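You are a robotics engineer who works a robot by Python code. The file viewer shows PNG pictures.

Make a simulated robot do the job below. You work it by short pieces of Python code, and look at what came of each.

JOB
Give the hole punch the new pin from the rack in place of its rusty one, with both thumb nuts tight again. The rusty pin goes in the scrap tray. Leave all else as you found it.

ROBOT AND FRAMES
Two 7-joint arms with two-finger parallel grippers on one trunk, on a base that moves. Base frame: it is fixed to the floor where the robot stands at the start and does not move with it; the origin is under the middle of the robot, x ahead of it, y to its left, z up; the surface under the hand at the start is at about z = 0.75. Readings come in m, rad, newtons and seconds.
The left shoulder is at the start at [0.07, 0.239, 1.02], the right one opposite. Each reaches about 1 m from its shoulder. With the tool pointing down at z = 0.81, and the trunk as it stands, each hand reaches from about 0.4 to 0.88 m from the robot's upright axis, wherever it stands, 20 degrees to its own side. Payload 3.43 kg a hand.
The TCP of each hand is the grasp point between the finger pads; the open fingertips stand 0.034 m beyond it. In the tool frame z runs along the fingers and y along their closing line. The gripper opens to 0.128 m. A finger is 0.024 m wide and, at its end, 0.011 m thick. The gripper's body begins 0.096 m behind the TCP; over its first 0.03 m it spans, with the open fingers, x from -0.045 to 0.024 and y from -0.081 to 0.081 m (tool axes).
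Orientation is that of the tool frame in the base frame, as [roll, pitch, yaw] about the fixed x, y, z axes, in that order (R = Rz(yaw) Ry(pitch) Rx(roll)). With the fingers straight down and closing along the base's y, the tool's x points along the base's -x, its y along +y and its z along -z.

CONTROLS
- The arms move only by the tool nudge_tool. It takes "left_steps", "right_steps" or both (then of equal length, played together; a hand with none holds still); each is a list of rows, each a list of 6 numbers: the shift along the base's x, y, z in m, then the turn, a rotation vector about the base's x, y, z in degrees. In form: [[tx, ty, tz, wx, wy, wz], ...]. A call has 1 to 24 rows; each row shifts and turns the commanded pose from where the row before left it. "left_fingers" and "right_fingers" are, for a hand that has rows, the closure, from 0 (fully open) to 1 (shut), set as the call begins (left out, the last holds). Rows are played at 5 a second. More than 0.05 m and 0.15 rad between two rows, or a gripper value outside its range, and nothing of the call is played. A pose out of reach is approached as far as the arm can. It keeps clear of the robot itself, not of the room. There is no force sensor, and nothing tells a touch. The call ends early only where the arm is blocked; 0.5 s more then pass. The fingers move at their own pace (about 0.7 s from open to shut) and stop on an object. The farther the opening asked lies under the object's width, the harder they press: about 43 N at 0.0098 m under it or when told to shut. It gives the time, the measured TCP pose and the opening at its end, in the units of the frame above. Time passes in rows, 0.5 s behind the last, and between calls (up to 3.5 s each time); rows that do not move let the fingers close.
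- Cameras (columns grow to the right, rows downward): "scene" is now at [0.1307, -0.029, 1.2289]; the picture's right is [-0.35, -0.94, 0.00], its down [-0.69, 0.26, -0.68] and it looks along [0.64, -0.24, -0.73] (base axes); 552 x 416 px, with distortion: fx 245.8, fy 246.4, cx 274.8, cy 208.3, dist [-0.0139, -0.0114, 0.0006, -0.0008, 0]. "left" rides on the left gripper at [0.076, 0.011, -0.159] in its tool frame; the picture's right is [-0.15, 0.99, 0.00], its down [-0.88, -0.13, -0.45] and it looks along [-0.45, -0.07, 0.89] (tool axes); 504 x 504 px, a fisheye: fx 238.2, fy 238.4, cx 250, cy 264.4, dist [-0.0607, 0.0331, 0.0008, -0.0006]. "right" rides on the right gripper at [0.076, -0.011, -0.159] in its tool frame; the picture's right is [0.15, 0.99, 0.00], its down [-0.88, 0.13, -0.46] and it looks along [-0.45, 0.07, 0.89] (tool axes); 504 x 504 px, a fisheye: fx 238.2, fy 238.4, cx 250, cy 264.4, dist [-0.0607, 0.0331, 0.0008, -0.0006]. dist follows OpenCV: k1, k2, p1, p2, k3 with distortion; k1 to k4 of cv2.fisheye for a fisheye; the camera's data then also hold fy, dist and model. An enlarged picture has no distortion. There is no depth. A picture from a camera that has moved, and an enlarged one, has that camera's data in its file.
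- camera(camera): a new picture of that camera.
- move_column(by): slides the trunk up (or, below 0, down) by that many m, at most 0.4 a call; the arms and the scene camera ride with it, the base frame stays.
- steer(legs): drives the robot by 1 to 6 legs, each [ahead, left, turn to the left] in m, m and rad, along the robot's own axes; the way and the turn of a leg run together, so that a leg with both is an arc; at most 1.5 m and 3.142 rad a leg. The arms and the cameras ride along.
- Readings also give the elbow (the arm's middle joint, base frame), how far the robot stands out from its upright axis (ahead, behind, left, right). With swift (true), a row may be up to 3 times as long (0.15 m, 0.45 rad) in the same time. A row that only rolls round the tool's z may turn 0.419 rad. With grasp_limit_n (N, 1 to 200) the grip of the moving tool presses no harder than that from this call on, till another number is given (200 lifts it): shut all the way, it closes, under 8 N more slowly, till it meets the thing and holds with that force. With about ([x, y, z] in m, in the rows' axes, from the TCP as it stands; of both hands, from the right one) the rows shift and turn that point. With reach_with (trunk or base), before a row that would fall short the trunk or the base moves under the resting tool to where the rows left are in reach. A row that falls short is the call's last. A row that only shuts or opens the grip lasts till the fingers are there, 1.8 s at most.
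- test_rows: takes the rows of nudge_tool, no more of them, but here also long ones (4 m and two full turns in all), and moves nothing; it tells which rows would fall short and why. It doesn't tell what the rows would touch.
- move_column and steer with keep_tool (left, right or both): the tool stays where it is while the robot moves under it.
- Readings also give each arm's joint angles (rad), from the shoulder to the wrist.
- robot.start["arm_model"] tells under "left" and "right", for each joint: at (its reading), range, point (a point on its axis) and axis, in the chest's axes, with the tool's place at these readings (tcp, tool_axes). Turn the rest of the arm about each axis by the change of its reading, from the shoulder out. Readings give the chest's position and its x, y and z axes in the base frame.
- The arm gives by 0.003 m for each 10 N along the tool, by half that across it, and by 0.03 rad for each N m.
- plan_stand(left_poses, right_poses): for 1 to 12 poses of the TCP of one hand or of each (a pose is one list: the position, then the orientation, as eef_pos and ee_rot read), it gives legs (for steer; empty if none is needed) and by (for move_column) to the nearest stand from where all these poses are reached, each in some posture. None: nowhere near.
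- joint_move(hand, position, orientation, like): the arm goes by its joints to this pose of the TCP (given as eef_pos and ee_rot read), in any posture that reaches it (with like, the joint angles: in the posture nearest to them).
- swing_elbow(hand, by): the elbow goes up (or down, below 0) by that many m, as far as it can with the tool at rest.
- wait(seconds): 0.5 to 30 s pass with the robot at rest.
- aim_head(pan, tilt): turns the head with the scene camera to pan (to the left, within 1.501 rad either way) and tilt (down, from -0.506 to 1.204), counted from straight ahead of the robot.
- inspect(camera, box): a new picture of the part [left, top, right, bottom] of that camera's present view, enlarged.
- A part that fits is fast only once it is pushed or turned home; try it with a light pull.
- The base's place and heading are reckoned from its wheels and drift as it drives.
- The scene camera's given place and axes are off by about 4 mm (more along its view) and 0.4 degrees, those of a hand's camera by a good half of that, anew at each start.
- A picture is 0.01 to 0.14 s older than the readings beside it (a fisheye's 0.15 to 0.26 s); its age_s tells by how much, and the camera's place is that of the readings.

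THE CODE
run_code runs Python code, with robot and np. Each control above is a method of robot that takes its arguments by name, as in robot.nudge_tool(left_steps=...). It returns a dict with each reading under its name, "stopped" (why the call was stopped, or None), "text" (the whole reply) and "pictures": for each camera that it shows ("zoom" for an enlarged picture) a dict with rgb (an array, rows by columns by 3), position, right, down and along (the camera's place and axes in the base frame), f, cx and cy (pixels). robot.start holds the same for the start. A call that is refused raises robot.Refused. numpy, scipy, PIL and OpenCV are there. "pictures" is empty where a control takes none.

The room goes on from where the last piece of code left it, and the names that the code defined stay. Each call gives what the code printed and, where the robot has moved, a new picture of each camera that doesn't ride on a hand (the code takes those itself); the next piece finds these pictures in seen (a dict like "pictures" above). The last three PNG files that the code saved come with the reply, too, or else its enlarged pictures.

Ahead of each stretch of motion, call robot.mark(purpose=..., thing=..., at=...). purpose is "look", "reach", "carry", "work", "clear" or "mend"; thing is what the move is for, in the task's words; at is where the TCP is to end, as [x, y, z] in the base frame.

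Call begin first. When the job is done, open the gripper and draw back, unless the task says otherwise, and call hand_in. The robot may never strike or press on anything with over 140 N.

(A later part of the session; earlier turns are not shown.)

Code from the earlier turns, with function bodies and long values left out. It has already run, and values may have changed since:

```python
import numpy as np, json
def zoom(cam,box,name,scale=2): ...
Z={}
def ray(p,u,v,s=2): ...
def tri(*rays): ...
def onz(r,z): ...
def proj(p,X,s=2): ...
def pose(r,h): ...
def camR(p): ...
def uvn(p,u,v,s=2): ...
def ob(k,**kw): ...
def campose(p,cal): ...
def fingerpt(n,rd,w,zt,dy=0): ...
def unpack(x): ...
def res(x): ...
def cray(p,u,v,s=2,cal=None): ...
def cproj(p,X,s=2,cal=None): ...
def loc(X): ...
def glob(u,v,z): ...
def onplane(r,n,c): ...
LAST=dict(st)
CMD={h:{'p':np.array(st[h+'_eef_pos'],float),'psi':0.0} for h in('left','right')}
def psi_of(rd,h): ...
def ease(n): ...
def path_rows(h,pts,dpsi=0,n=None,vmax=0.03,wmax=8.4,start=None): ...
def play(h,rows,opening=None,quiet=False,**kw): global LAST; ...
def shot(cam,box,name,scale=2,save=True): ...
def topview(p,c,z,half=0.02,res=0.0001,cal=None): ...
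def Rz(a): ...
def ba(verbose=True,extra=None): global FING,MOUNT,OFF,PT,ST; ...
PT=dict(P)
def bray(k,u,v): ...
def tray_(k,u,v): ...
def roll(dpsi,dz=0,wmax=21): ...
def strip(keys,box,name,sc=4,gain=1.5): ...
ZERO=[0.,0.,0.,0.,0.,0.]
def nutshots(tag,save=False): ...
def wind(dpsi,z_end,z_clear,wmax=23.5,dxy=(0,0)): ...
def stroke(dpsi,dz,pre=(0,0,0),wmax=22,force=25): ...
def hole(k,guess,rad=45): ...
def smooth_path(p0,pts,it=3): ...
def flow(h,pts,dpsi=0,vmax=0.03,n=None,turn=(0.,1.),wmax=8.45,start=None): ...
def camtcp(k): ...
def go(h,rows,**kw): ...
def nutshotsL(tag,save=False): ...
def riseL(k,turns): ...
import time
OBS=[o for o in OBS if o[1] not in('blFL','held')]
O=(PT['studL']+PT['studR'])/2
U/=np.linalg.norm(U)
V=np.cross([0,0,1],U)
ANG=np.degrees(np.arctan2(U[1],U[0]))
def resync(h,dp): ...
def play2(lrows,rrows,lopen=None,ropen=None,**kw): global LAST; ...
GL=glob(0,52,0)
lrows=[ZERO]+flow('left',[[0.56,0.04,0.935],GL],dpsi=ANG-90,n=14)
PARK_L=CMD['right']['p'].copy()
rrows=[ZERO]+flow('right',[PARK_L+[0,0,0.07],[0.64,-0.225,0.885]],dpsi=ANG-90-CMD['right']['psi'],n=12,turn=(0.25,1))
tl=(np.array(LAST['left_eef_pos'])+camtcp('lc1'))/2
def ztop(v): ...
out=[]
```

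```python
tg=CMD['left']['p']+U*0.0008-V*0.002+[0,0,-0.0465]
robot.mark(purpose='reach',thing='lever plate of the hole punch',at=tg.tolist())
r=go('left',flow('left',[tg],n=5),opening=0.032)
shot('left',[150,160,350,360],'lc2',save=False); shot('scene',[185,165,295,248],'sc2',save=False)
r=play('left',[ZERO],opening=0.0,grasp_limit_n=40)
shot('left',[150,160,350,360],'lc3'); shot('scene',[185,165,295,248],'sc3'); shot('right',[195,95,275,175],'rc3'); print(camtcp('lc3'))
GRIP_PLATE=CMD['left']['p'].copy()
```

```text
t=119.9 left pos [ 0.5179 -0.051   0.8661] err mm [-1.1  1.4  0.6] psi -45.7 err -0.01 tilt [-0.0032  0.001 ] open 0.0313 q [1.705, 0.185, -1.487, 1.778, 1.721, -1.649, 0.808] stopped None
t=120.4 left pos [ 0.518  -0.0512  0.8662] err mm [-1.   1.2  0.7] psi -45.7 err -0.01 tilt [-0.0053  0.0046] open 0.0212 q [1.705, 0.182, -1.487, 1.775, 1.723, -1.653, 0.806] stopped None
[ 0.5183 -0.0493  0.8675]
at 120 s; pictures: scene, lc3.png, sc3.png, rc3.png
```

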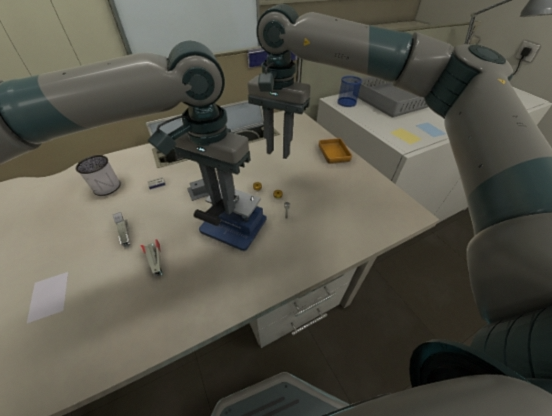

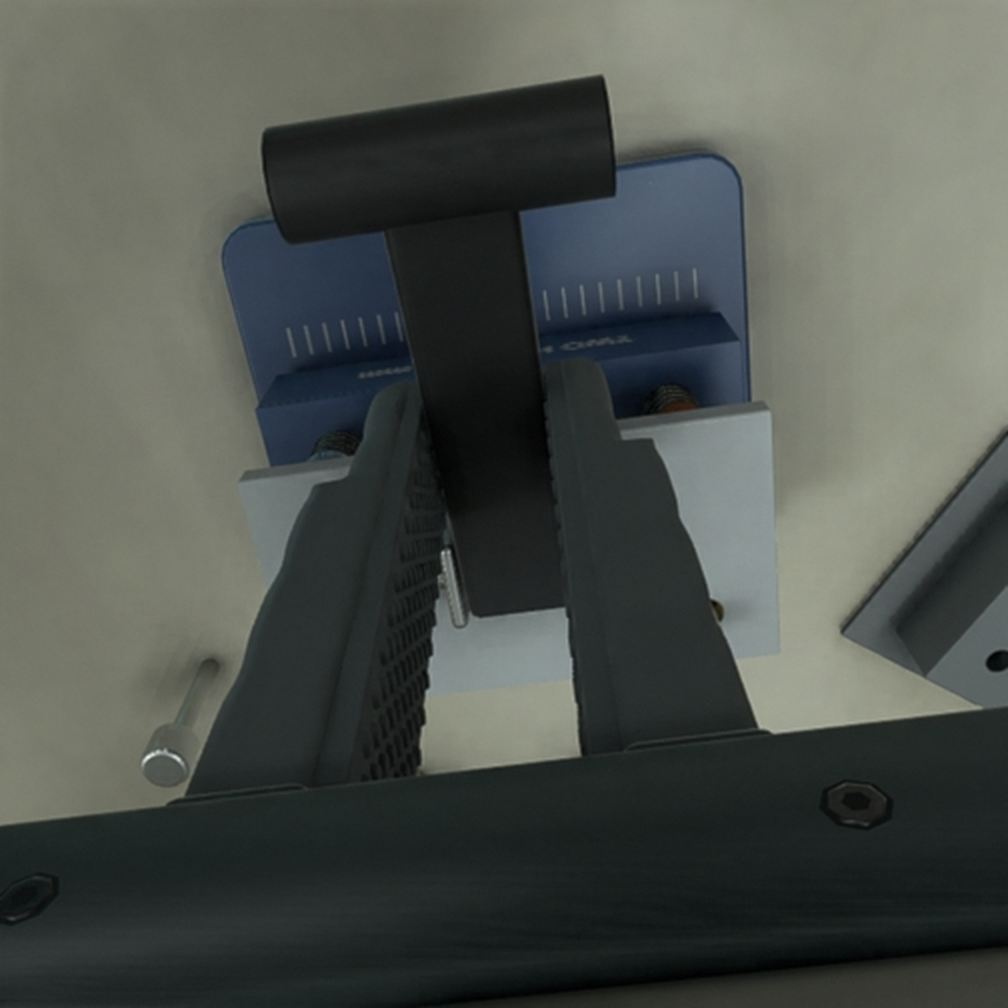

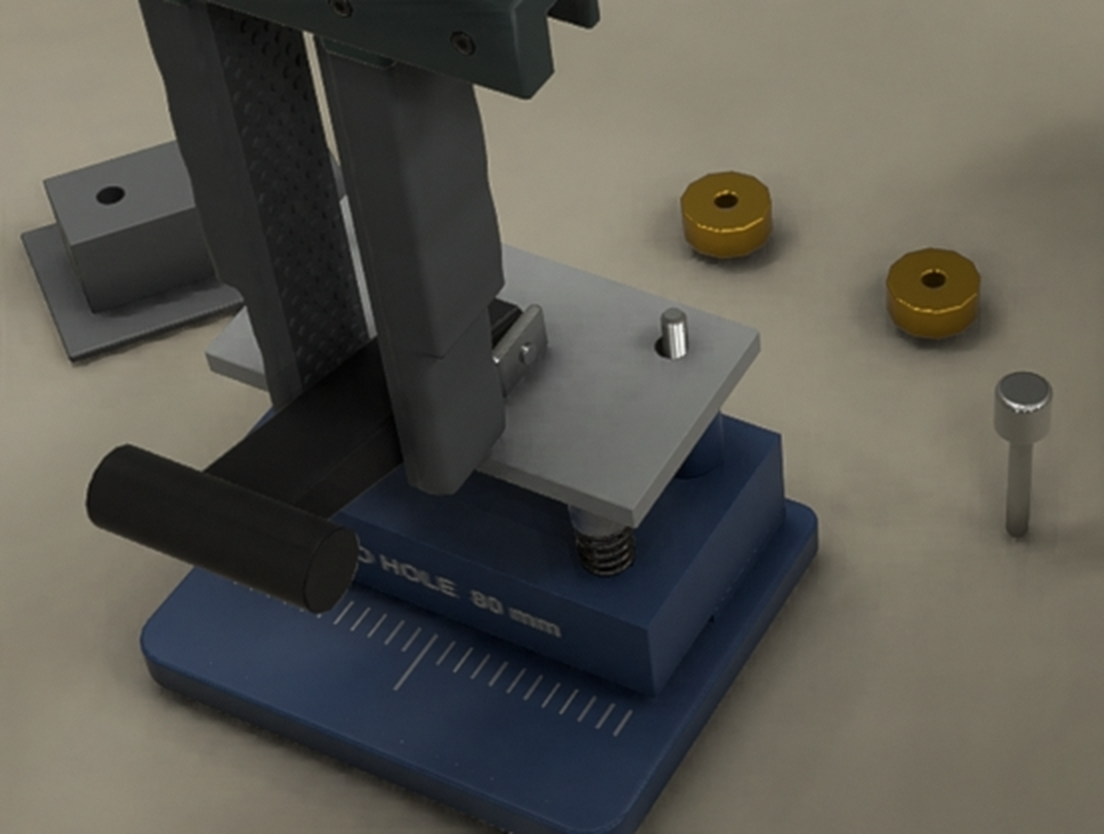

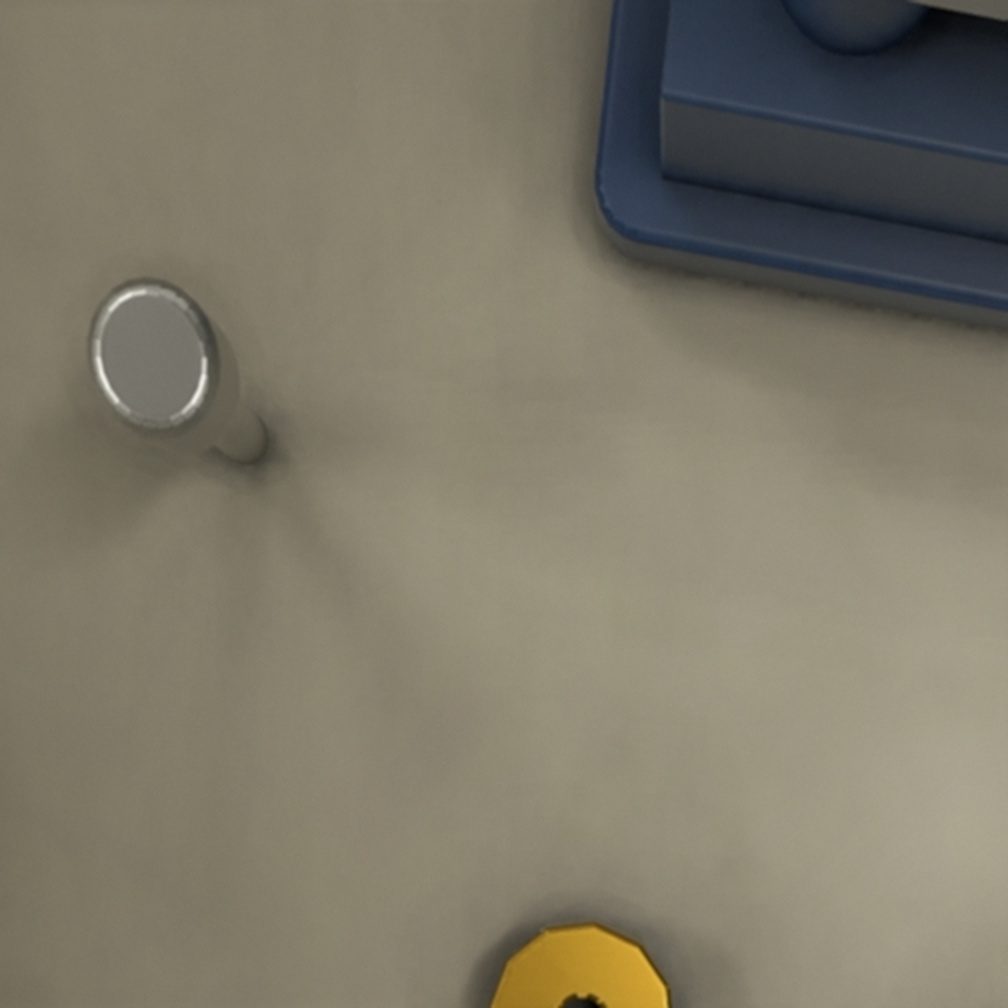

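```python
shot('right',[188,50,288,125],'rc3b',save=False)
robot.mark(purpose='carry',thing='lever plate of the hole punch',at=[0.54,0.20,0.905])
b=-V*0.0006
r=go('left',[[float(b[0]),float(b[1]),0.002,0,0,0],[0,0,0.004,0,0,0],[0,0,0.005,0,0,0],[0,0,0.005,0,0,0],[0,0,0.004,0,0,0]])
shot('left',[150,160,350,360],'lc4'); shot('scene',[185,165,295,248],'sc4'); shot('right',[188,50,288,125],'rc4'); print(camtcp('lc4'))
ABOVE_PLATE=CMD['left']['p'].copy()
```

```text
t=121.9 left pos [ 0.5189 -0.0518  0.885 ] err mm [-0.5  1.  -0.5] psi -45.7 err -0.01 tilt [-0.0024  0.0047] open 0.0212 q [1.731, 0.178, -1.466, 1.759, 1.749, -1.674, 0.801] stopped None
[ 0.5184 -0.0508  0.887 ]
at 122 s; pictures: scene, lc4.png, sc4.png, rc4.png
```

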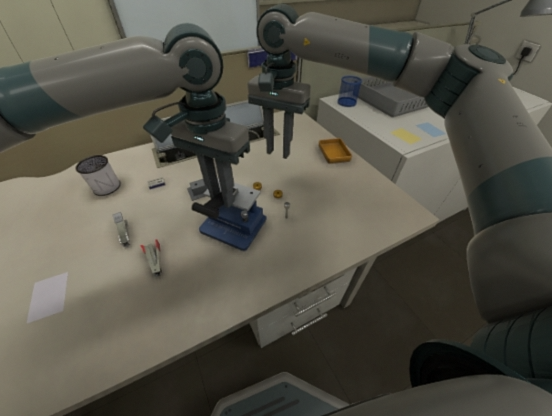

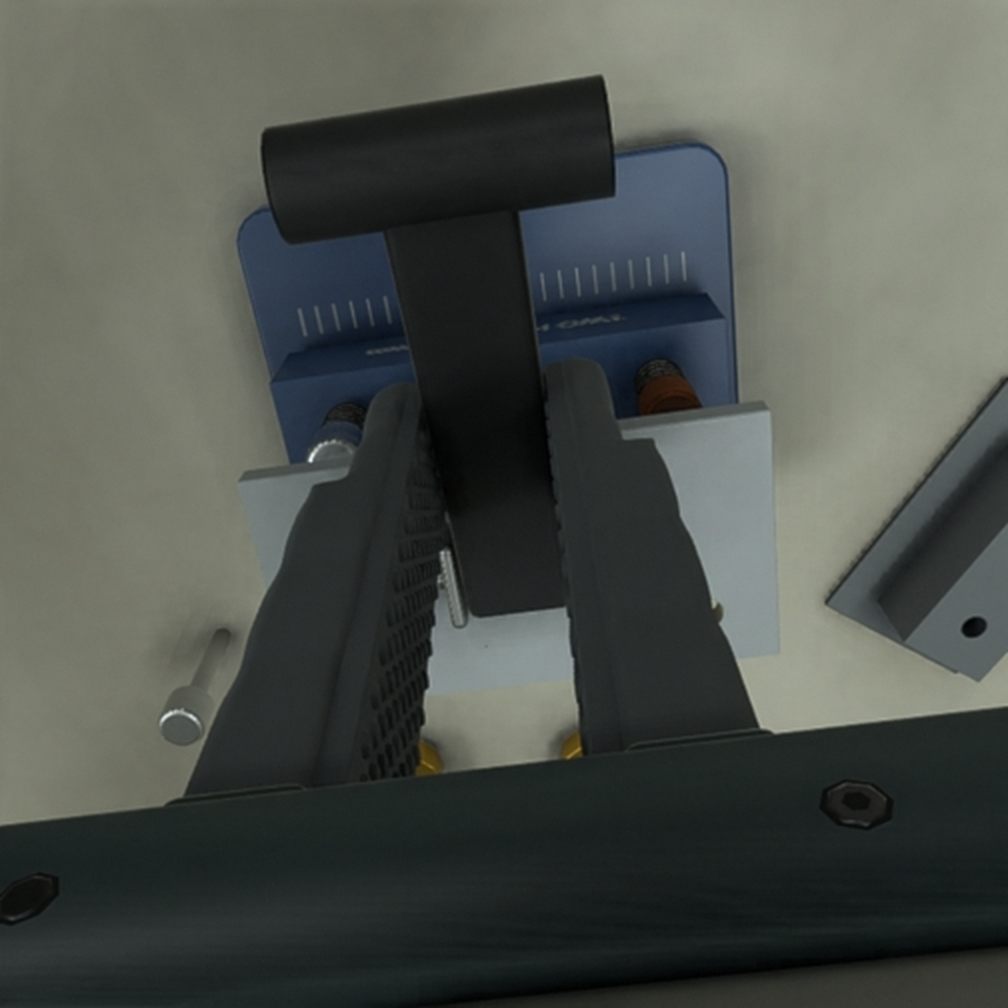

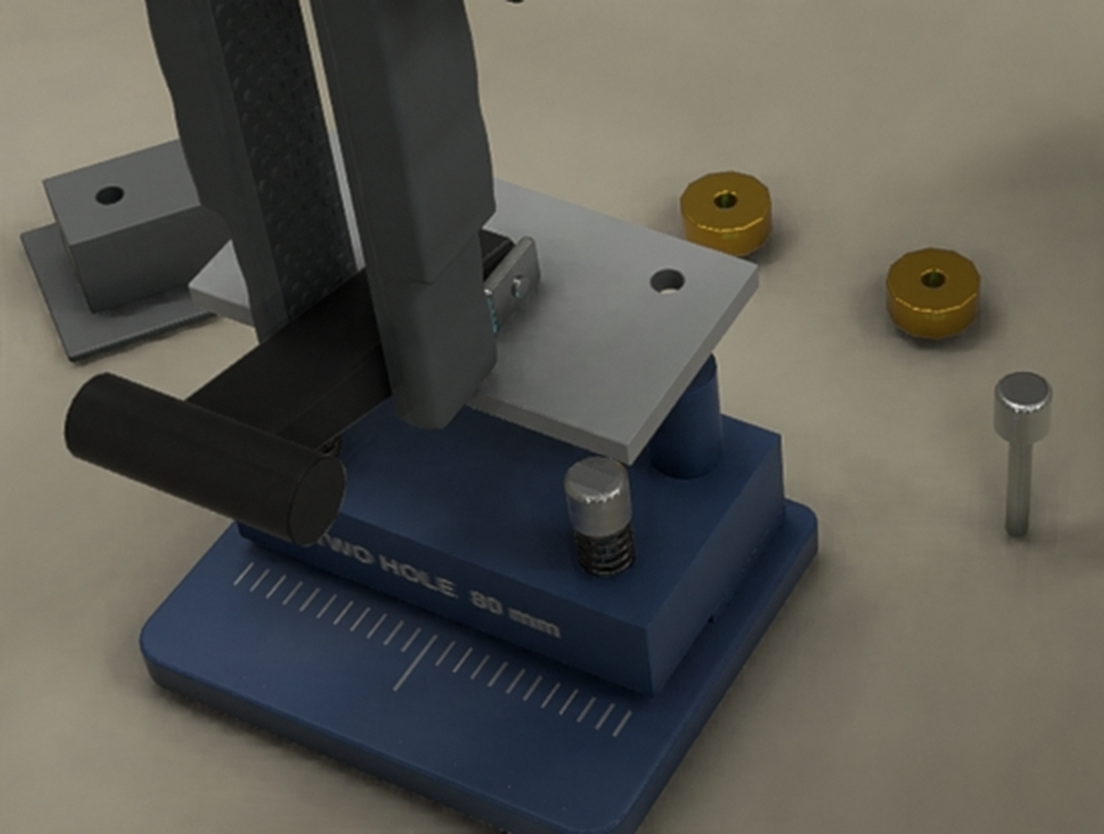

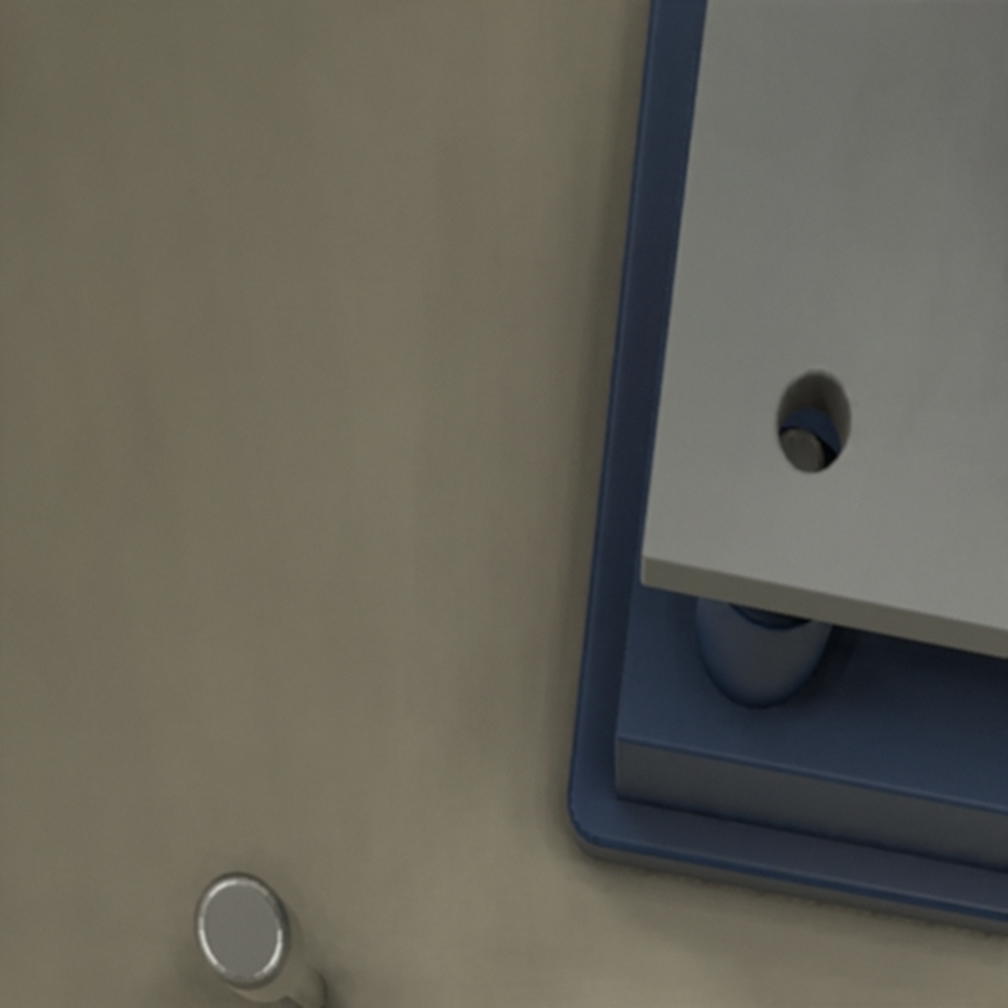

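```python
RP=glob(40,37,70); print(RP)
HOLD=np.array([0.545,0.195,0.902])
lrows=flow('left',[ABOVE_PLATE+[0,0.012,0.022],[0.53,0.08,0.912],HOLD],dpsi=25,n=13,turn=(0.2,1))
rrows=[ZERO]*3+flow('right',[[0.60,-0.13,0.905],[RP[0],RP[1],0.882]],n=12)
print(np.abs(np.array(lrows)).max(0),np.abs(np.array(rrows)).max(0))
robot.mark(purpose='reach',thing='rusty pin',at=[float(RP[0]),float(RP[1]),0.843])
r=play2(lrows,rrows,ropen=0.026)
shot('right',[190,185,310,305],'d1'); shot('scene',[190,175,282,244],'sd1'); shot('left',[30,200,150,320],'ld1'); print(camtcp('d1'))
```

```text
[ 0.5562 -0.0343  0.8202]
[0.0035 0.031  0.009  0.     0.     2.7473] [0.0111 0.025  0.0045 0.     0.     0.    ]
t=126.0 left pos [0.5454 0.1954 0.9009] err mm [ 0.4  0.4 -1.1] psi -20.7 err -0.03 tilt [0.0034 0.0004] open 0.0212 q [1.738, 0.728, -1.445, 1.96, 1.773, -1.737, 0.894] stopped None
t=126.0 right pos [ 0.5558 -0.0329  0.8825] err mm [-0.4  1.4  0.5] psi -45.7 err -0.06 tilt [-0.0012 -0.0025] open 0.0262 q [1.742, 0.367, -1.515, 1.794, -1.391, 1.649, -0.902] stopped None
[ 0.5559 -0.034   0.8833]
at 126 s; pictures: scene, d1.png, sd1.png, ld1.png
```

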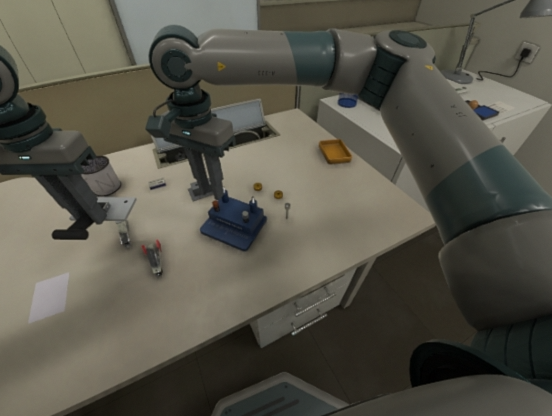

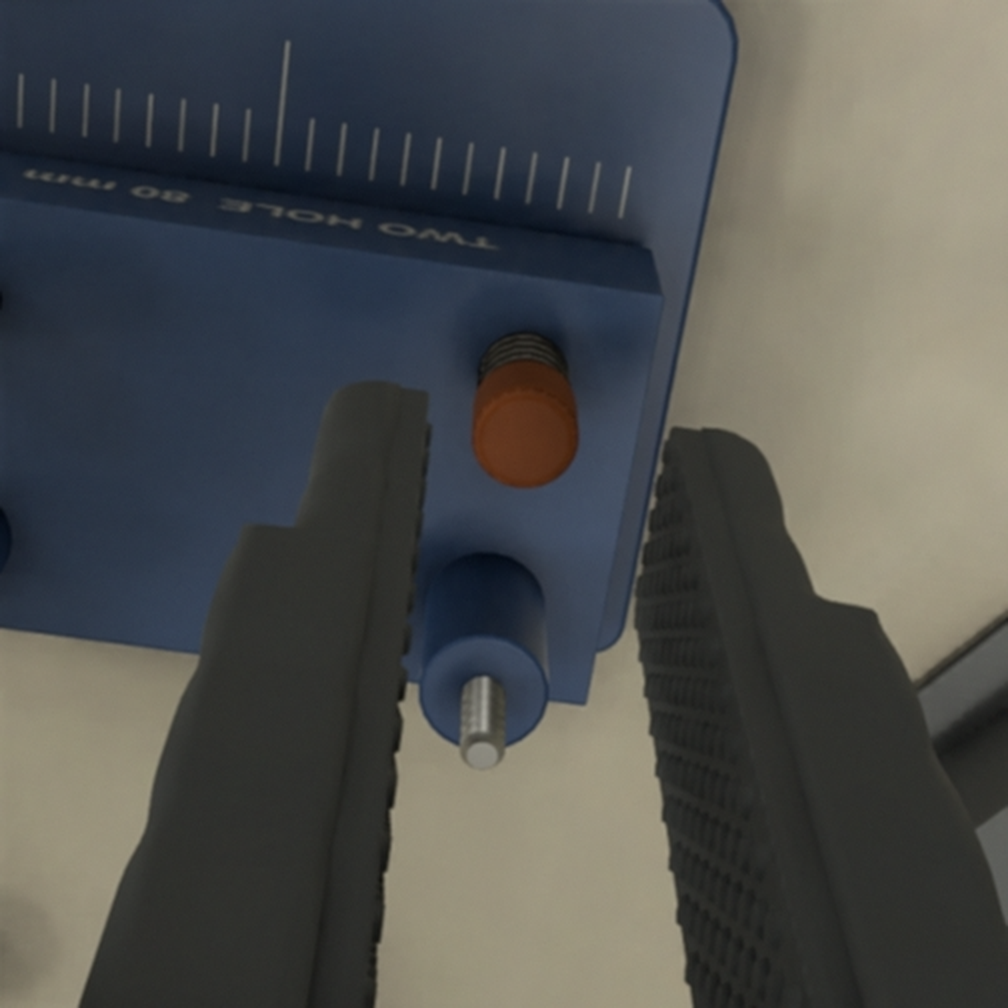

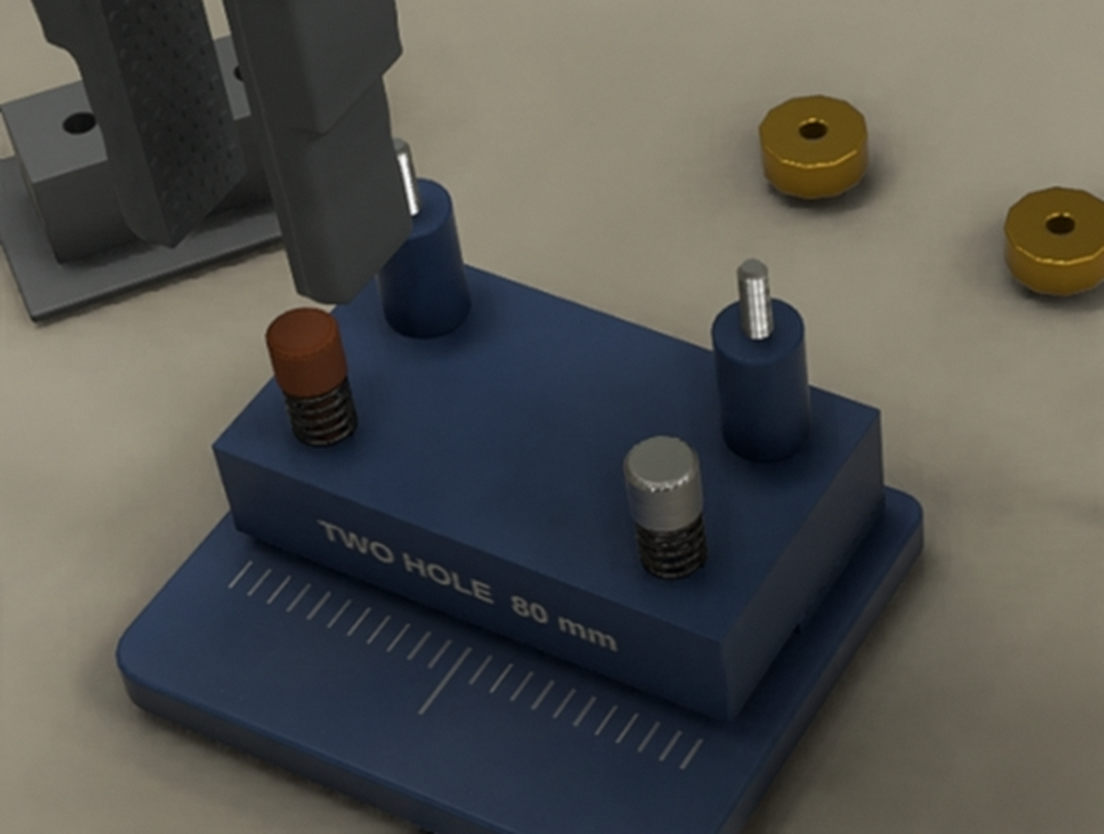

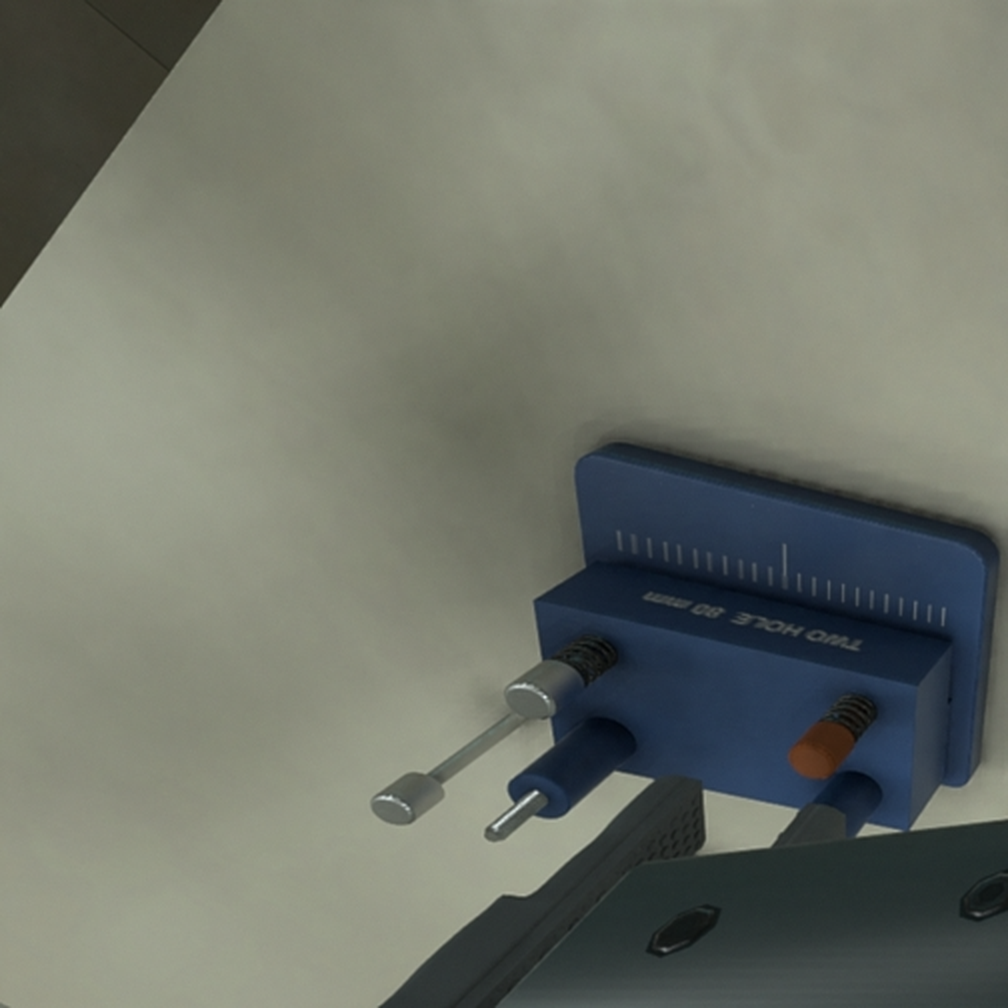

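```python
ob('d1',rusty=(525,437),studL=(482,754),blFL=(663,296),blBL=(586,705),mid0=(288,42),tickL=(629,168),Fr_pm=(428,392),Fr_pp=(673,427))
ob('sd1',rusty=(303,333),good=(661,462),studR=(752,267),blFL=(214,447),blFR=(724,640),mid0=(421,713),tickL=(230,587),tickR=(683,767),parkL=(814,129),parkR=(1060,223),Fr_pp=(172,248,3))
ob('ld1',rusty=(813,757),good=(530,699),pinT=(392,809),studR=(493,833),blFR=(534,601),blFL=(917,685),blBL=(909,830),mid0=(785,544),tickR=(618,531),tickL=(943,608))
ob('lc1',parkL=(592,723,1.5),parkR=(414,736,1.5),blFL=(707,293,1.5),blFR=(298,351,1.5),tickL=(671,235,1.5),tickR=(319,287,1.5),qFR=(285,406,1.5),qFL=(729,346,1.5),Fl_pm=(382,390,2),Fl_pp=(591,358,2))
ob('sc1',parkL=(725,200),parkR=(932,278),studL=(372,213),studR=(672,315),pinT=(1024,389),pinB=(1016,529,3),blFR=(646,628),mid0=(395,690),tickR=(615,735),qFR=(634,513),qFL=(207,353),qBR=(760,331))
ob('rc1',parkL=(297,658,1.5),parkR=(211,638,1.5),pinT=(131,513,1.5),qFR=(254,238,1.5),qFL=(522,300,1.5),qBR=(233,431,1.5),qBL=(466,474,1.5),Fr_pm=(203,726,1.5),Fr_pp=(266,735,1.5))
ob('lb8',blFL=(940,379)); ob('lb2',blFL=(942,373))
t0=time.time(); ba(verbose=False); print(time.time()-t0)
for n in PT: print(n,PT[n],loc(PT[n]).round(1))
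t,R,op=ST[0][(LAST['time'],'right')]; print('tool',t,t-CMD['right']['p'],R[:2,2],'rusty rel tool',R.T@(PT['rusty']-t),PT['rusty']-t)
print(MOUNT['right'][0],MOUNT['left'][0],FING)
p=shot('scene',[300,125,370,178],'tray')
```

```text
10.716782808303833
blBL [ 0.6048 -0.0589  0.7932] [ 57.6 -14.6  43. ]
blFL [ 0.5594 -0.0123  0.7928] [57.6 50.4 42.6]
blFR [ 0.4768 -0.0926  0.7928] [-57.5  50.7  42.6]
blFRb [ 0.4769 -0.092   0.768 ] [-57.   51.1  17.8]
good [ 0.4993 -0.0899  0.8203] [-39.5  36.9  70.1]
mid0 [ 0.5028 -0.0368  0.7637] [ 0.  72.5 13.5]
nutL [ 0.5817 -0.0595  0.843 ] [40.6  1.1 92.8]
nutR [ 0.5248 -0.1158  0.8431] [-39.4   0.5  92.9]
parkL [ 0.6391 -0.1618  0.7639] [  10.2 -112.2   13.7]
parkR [ 0.5889 -0.2049  0.7641] [ -55.8 -107.9   13.9]
pinB [ 0.5084 -0.197   0.7504] [-107.8  -46.     0.2]
pinT [ 0.5086 -0.197   0.8011] [-107.7  -46.2   50.9]
plBL [ 0.6018 -0.0579  0.8282] [ 56.2 -11.8  78. ]
plBR [ 0.523  -0.1367  0.8283] [-55.3 -13.1  78.1]
plFL [ 0.5606 -0.0161  0.8281] [55.8 46.9 77.9]
plFR [ 0.4815 -0.0947  0.8282] [-55.7  45.9  78. ]
qBL [ 0.6022 -0.0577  0.83  ] [ 56.6 -11.9  79.8]
qBR [ 0.5223 -0.1361  0.8294] [-55.4 -12.2  79.2]
qFL [ 0.5617 -0.0162  0.8268] [56.6 46.1 76.6]
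qFR [ 0.4814 -0.0939  0.8265] [-55.1  46.6  76.3]
rusty [ 0.5563 -0.0344  0.82  ] [40.1 36.8 69.8]
studL [ 0.582  -0.0607  0.8387] [40.   0.  88.5]
studR [ 0.5247 -0.1165  0.8385] [-39.9   0.2  88.3]
tickL [ 0.5481 -0.008   0.7641] [52.6 61.4 13.9]
tickR [ 0.4724 -0.0813  0.7637] [-52.8  61.9  13.5]
tool [ 0.5555 -0.0324  0.8823] [-0.0006  0.0019  0.0003] [-0.0017 -0.0014] rusty rel tool [-0.002  -0.0007  0.0623] [ 0.0008 -0.002  -0.0623]
[ 0.0786 -0.015  -0.1653] [ 0.0747  0.013  -0.1577] [0.0231 0.0341 0.0009]
at 126 s; pictures: tray.png
```

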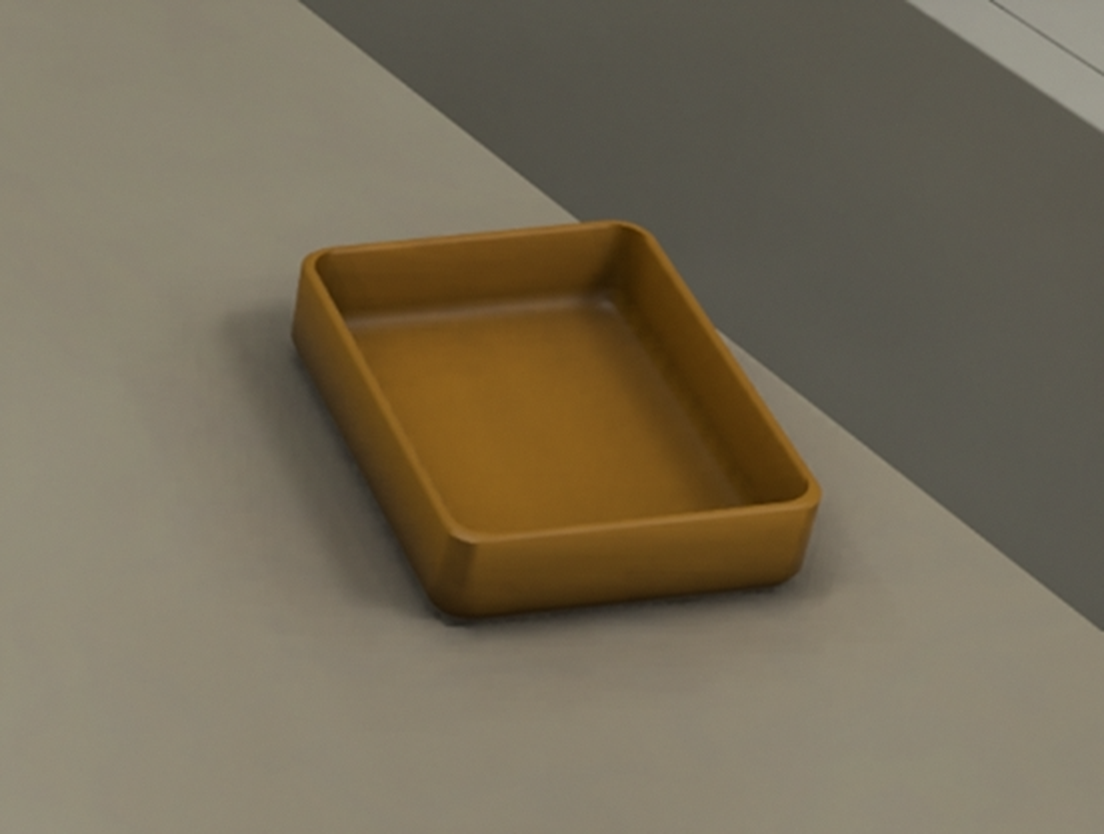

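```python
k='tray'; T=LAST['time']
cs=[onz(bray(k,*q),0.773) for q in((460,543),(822,497),(634,219),(300,255))]; print(cs,[onz(bray(k,*q),0.7503) for q in((445,622),(800,586))])
TRAY=np.mean(cs,0); ax=(cs[2]+cs[3]-cs[0]-cs[1]); print(TRAY,np.degrees(np.arctan2(ax[1],ax[0])),np.linalg.norm(ax)/2,np.linalg.norm(cs[1]-cs[0]))
print('desk edge',[onz(bray(k,*q),0.7503) for q in((300,0),(1103,630))])
tg=CMD['right']['p']+[0.0007,-0.0016,-0.0393]
robot.mark(purpose='reach',thing='rusty pin',at=tg.tolist())
r=go('right',flow('right',[tg+[0,0,0.015],tg],n=5),opening=0.022)
shot('right',[200,205,290,295],'d2',save=False); shot('scene',[190,175,282,244],'sd2',save=False)
r=play('right',[ZERO],opening=0.0,grasp_limit_n=25)
shot('right',[200,205,290,295],'d3',save=False); shot('scene',[190,175,282,244],'sd3',save=False); shot('left',[80,255,150,325],'ld3',save=False); print(camtcp('d3'))
GRIP_RUSTY=CMD['right']['p'].copy()
robot.mark(purpose='work',thing='rusty pin',at=(tg+[0,0,0.045]).tolist())
r=go('right',flow('right',[tg+[0,0,0.045]],n=7))
shot('right',[200,205,290,295],'d4'); shot('scene',[190,175,282,244],'sd4'); shot('left',[80,255,150,325],'ld4'); print(camtcp('d4'))
```

```text
[array([ 0.6656, -0.4039,  0.773 ]), array([ 0.6536, -0.4795,  0.773 ]), array([ 0.7574, -0.4984,  0.773 ]), array([ 0.7703, -0.4232,  0.773 ])] [array([ 0.6695, -0.4068,  0.7503]), array([ 0.6544, -0.4809,  0.7503])]
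[ 0.7117 -0.4513  0.773 ] -10.370359317411127 0.10594539029597232 0.07655607714080981
desk edge [array([ 0.9057, -0.4974,  0.7503]), array([ 0.62  , -0.5301,  0.7503])]
t=127.3 right pos [ 0.5557 -0.0361  0.8432] err mm [-1.2 -0.2  0.5] psi -45.7 err -0.06 tilt [-0.0026 -0.0039] open 0.022 q [1.686, 0.374, -1.545, 1.817, -1.452, 1.611, -0.895] stopped None
t=128.3 right pos [ 0.5577 -0.0358  0.8419] err mm [ 0.8  0.1 -0.8] psi -45.7 err -0.12 tilt [-0.0033 -0.0018] open 0.0128 q [1.702, 0.374, -1.567, 1.813, -1.442, 1.593, -0.901] stopped None
[ 0.5573 -0.0356  0.8421]
t=130.2 right pos [ 0.556  -0.0356  0.8878] err mm [-0.9  0.3  0.1] psi -45.7 err -0.12 tilt [-0.0033 -0.0018] open 0.0128 q [1.758, 0.368, -1.524, 1.789, -1.377, 1.646, -0.911] stopped None
[ 0.5557 -0.0367  0.8871]
at 130 s; pictures: scene, d4.png, sd4.png, ld4.png
```

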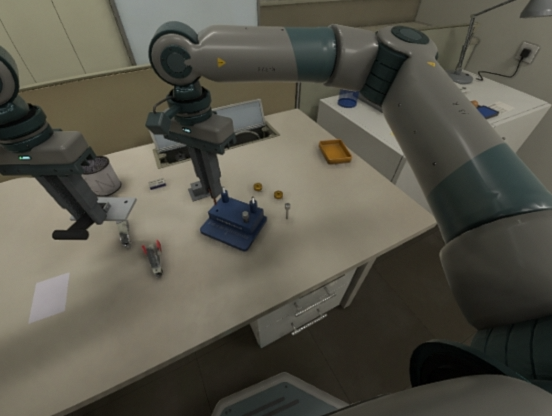

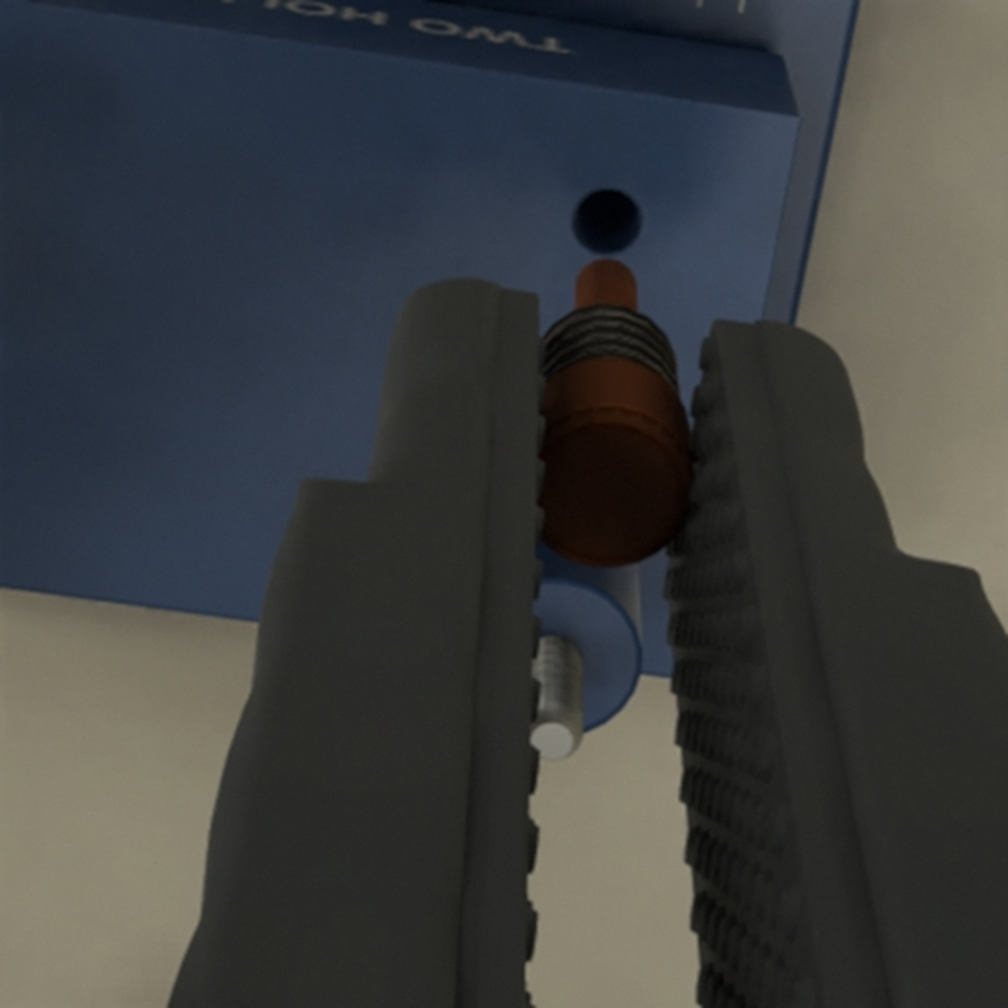

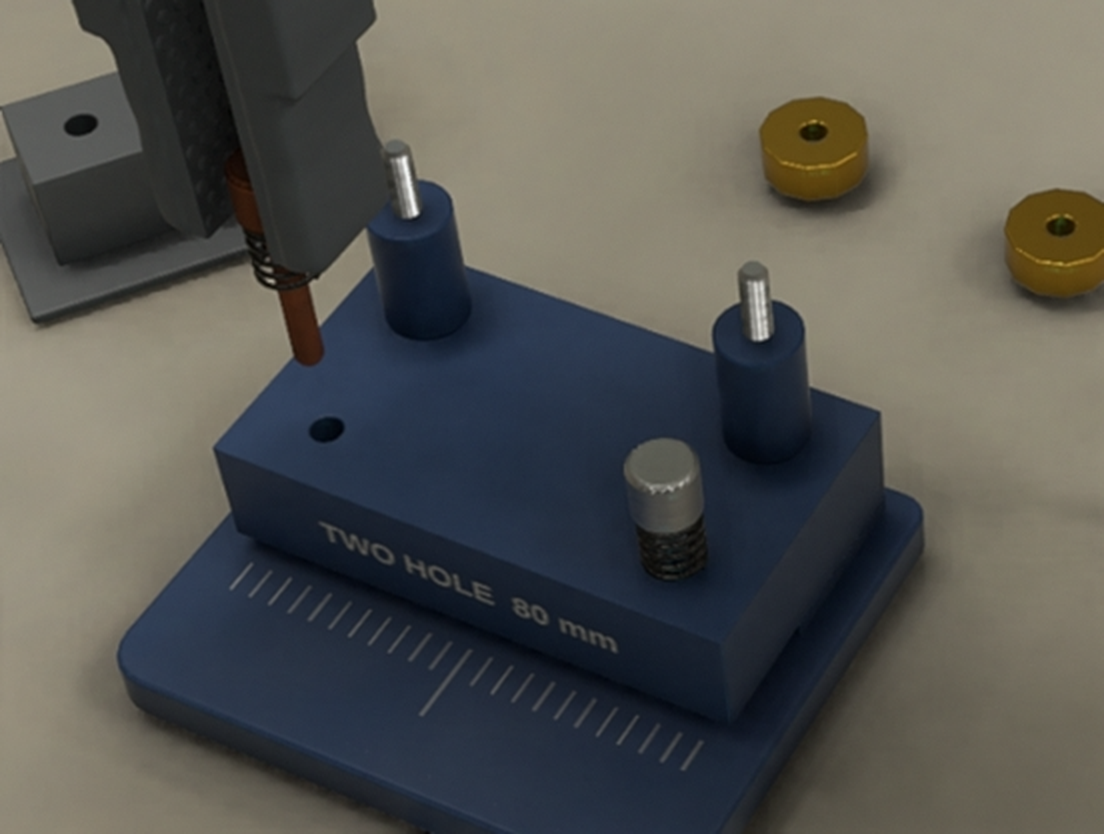

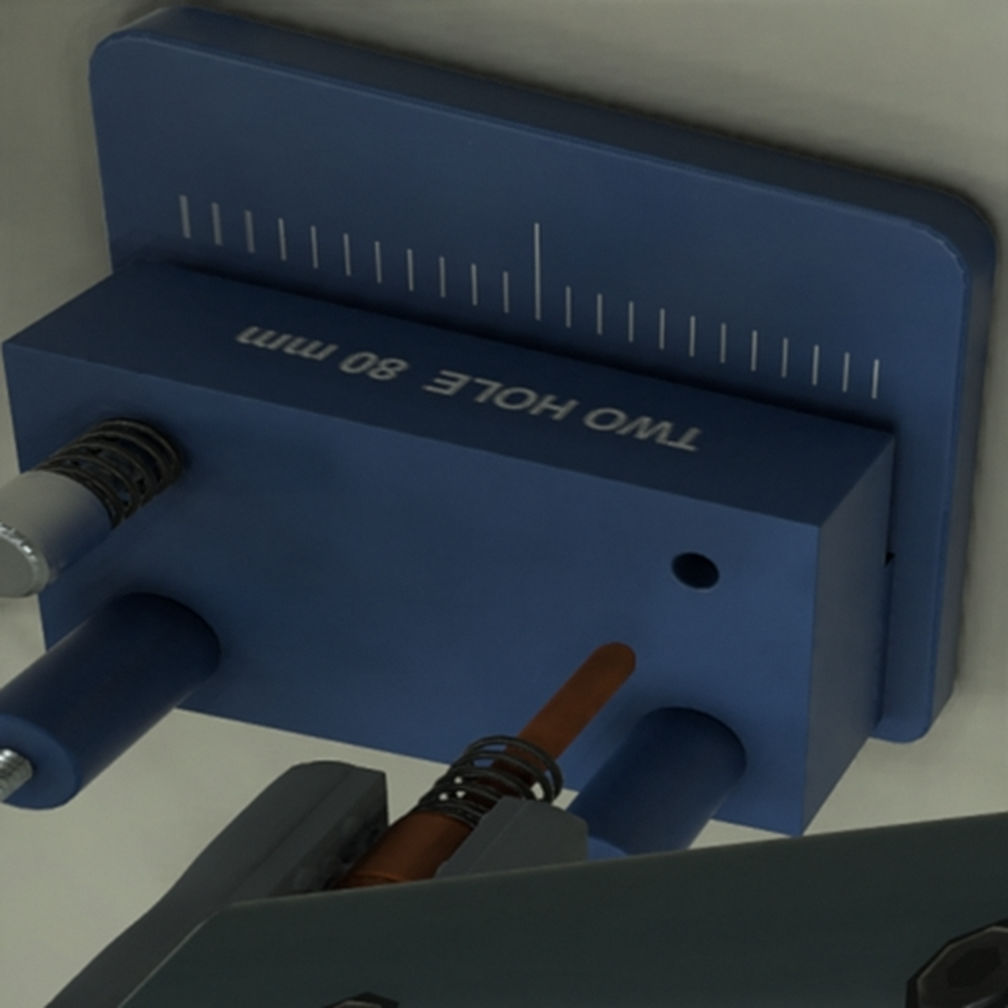

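```python
shot('left',[105,295,135,325],'ld4z'); shot('scene',[200,182,236,209],'sd4z')
strip(['ld3','ld4'],(380,500,800,920),'c1',sc=3,gain=1.8)
```

```text
at 130 s; pictures: ld4z.png, sd4z.png, c1.png
```

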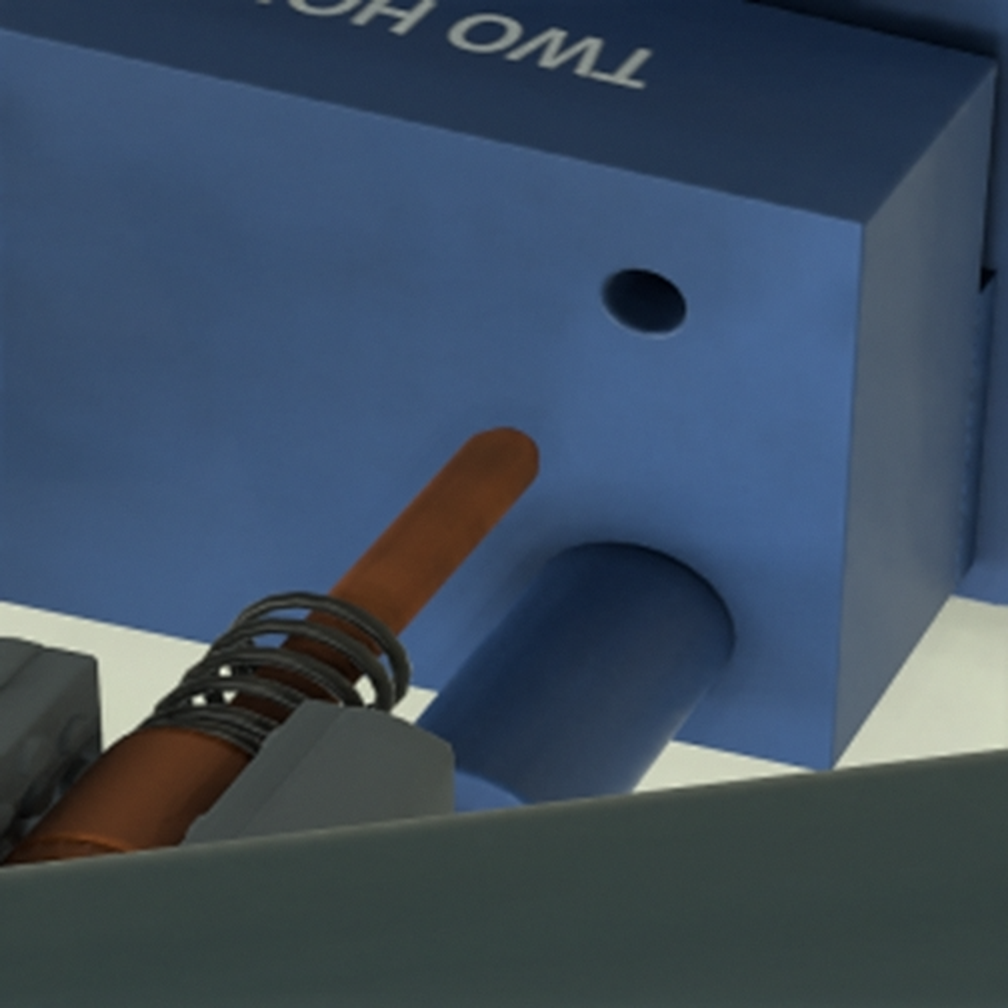

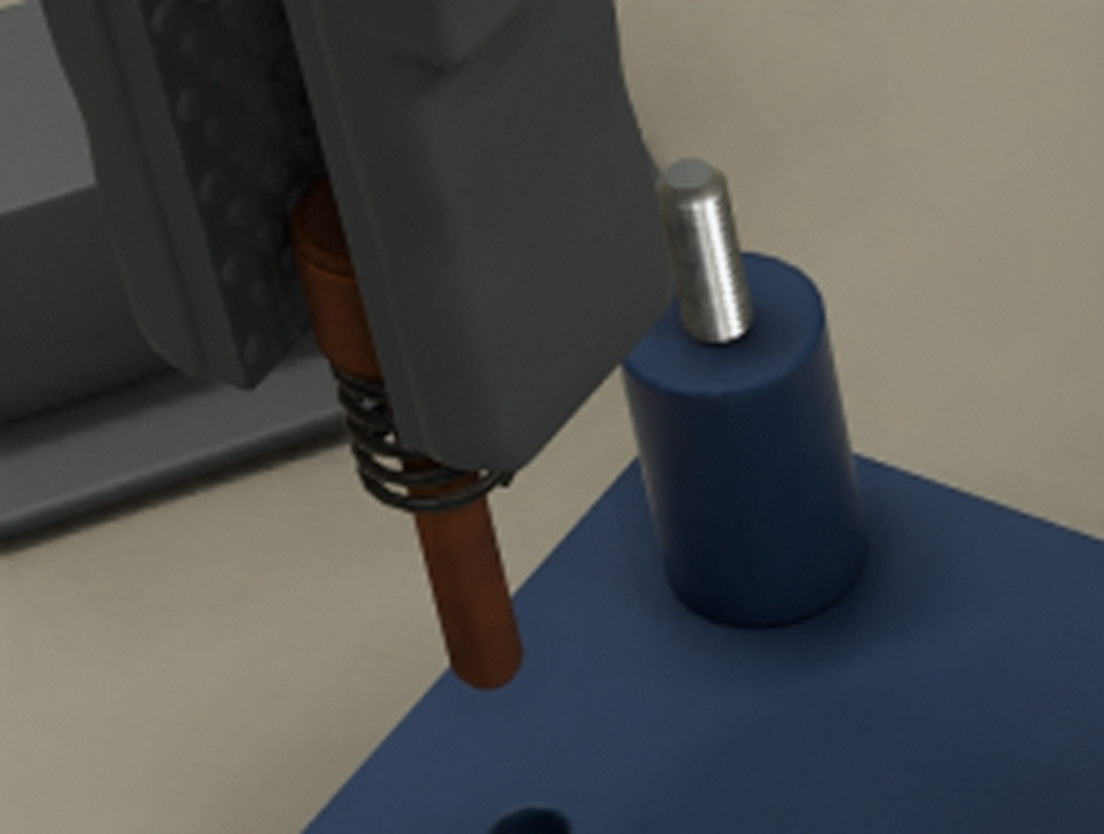

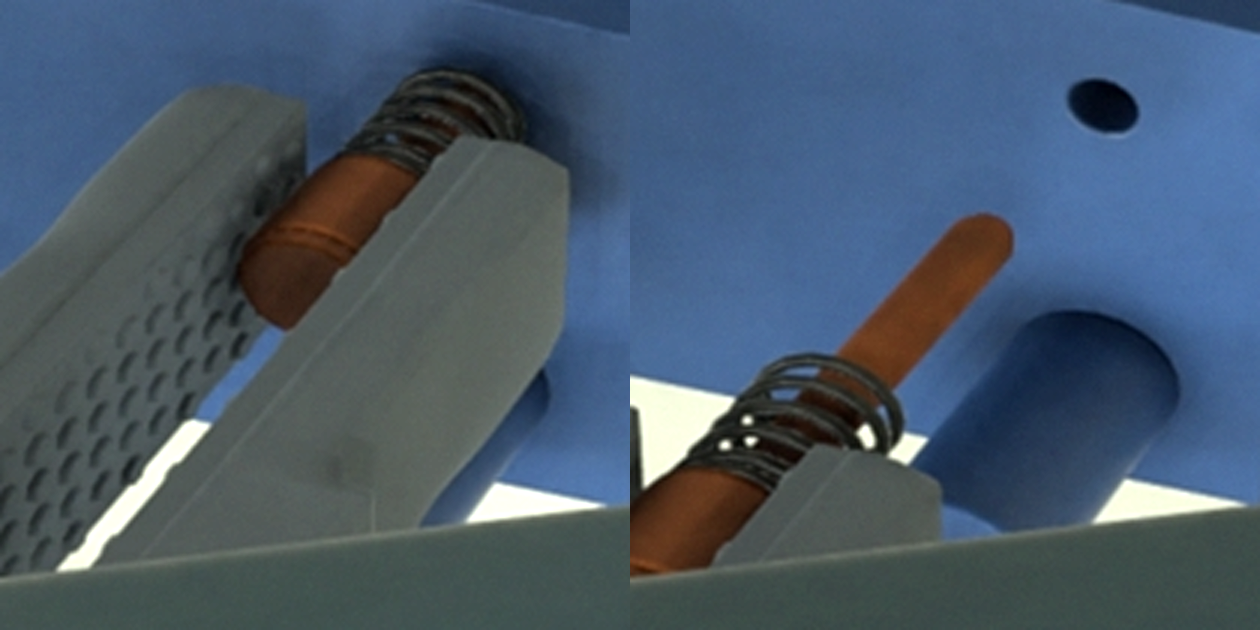

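```python
ob('d4',hole=(607,221),tipA=(606,287,3),headA=(609,493,3),studL=(552,741),blFL=(798,117),Fr_pm=(538,294),Fr_pp=(712,321))
ob('sd4',hole=(326,429),tipA=(309,355),studL=(397,148),studR=(752,269),good=(661,464),blFL=(215,449),blFR=(724,642),mid0=(421,716),tickL=(231,589),tickR=(684,769),parkL=(814,131),parkR=(1061,225),Fr_pp=(209,238,3))
ob('ld4',hole=(695,570),tipA=(616,660),blFL=(820,525),blFR=(3,343),blBL=(803,836),mid0=(537,224),tickL=(877,361),tickR=(183,196))
ob('ld4z',hole=(644,301,3),tipA=(507,459,4),blFL=(864,223,3),blBL=(833,770,3))
OBS=[o for o in OBS if o[1]!='headA']
t0=time.time(); ba(verbose=False); print(time.time()-t0)
for n in('hole','tipA','rusty','studL','studR'): print(n,PT[n],loc(PT[n]).round(1))
T=LAST['time']; t,R,op=ST[0][(T,'right')]; print('tool',t,t-CMD['right']['p'],R[:2,2],'tip rel tool',R.T@(PT['tipA']-t),'hole-tip',PT['hole']-PT['tipA'])
print([onz(tray_('d4',609,493),z) for z in(0.021,0.022,0.023)])
# head's lower rim, front point, on the good pin
g=PT['good']; dv=np.array(Z['sd4']['position'])-g; dv[2]=0; dv/=np.linalg.norm(dv)
print('head bottom',loc(onplane(bray('sd4',666,533),dv,g+dv*0.007)))
```

```text
15.500885248184204
hole [ 0.5561 -0.0342  0.7938] [40.  37.1 43.6]
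tipA [ 0.5561 -0.0346  0.8148] [39.8 36.9 64.6]
rusty [ 0.5565 -0.0345  0.82  ] [40.1 36.7 69.8]
studL [ 0.5823 -0.0611  0.8386] [40.  -0.4 88.4]
studR [ 0.5247 -0.1165  0.8386] [-39.9   0.2  88.4]
tool [ 0.5561 -0.0353  0.8871] [-0.0007  0.0006 -0.0006] [-0.0033 -0.0014] tip rel tool [0.0005 0.0007 0.0723] hole-tip [ 0.      0.0003 -0.0211]
[array([0.0006, 0.0001, 0.021 ]), array([0.0002, 0.0001, 0.022 ]), array([-0.0002,  0.0002,  0.023 ])]
head bottom [-42.8715  43.0293  58.9334]
at 130 s; pictures: none, as the robot has not moved
```

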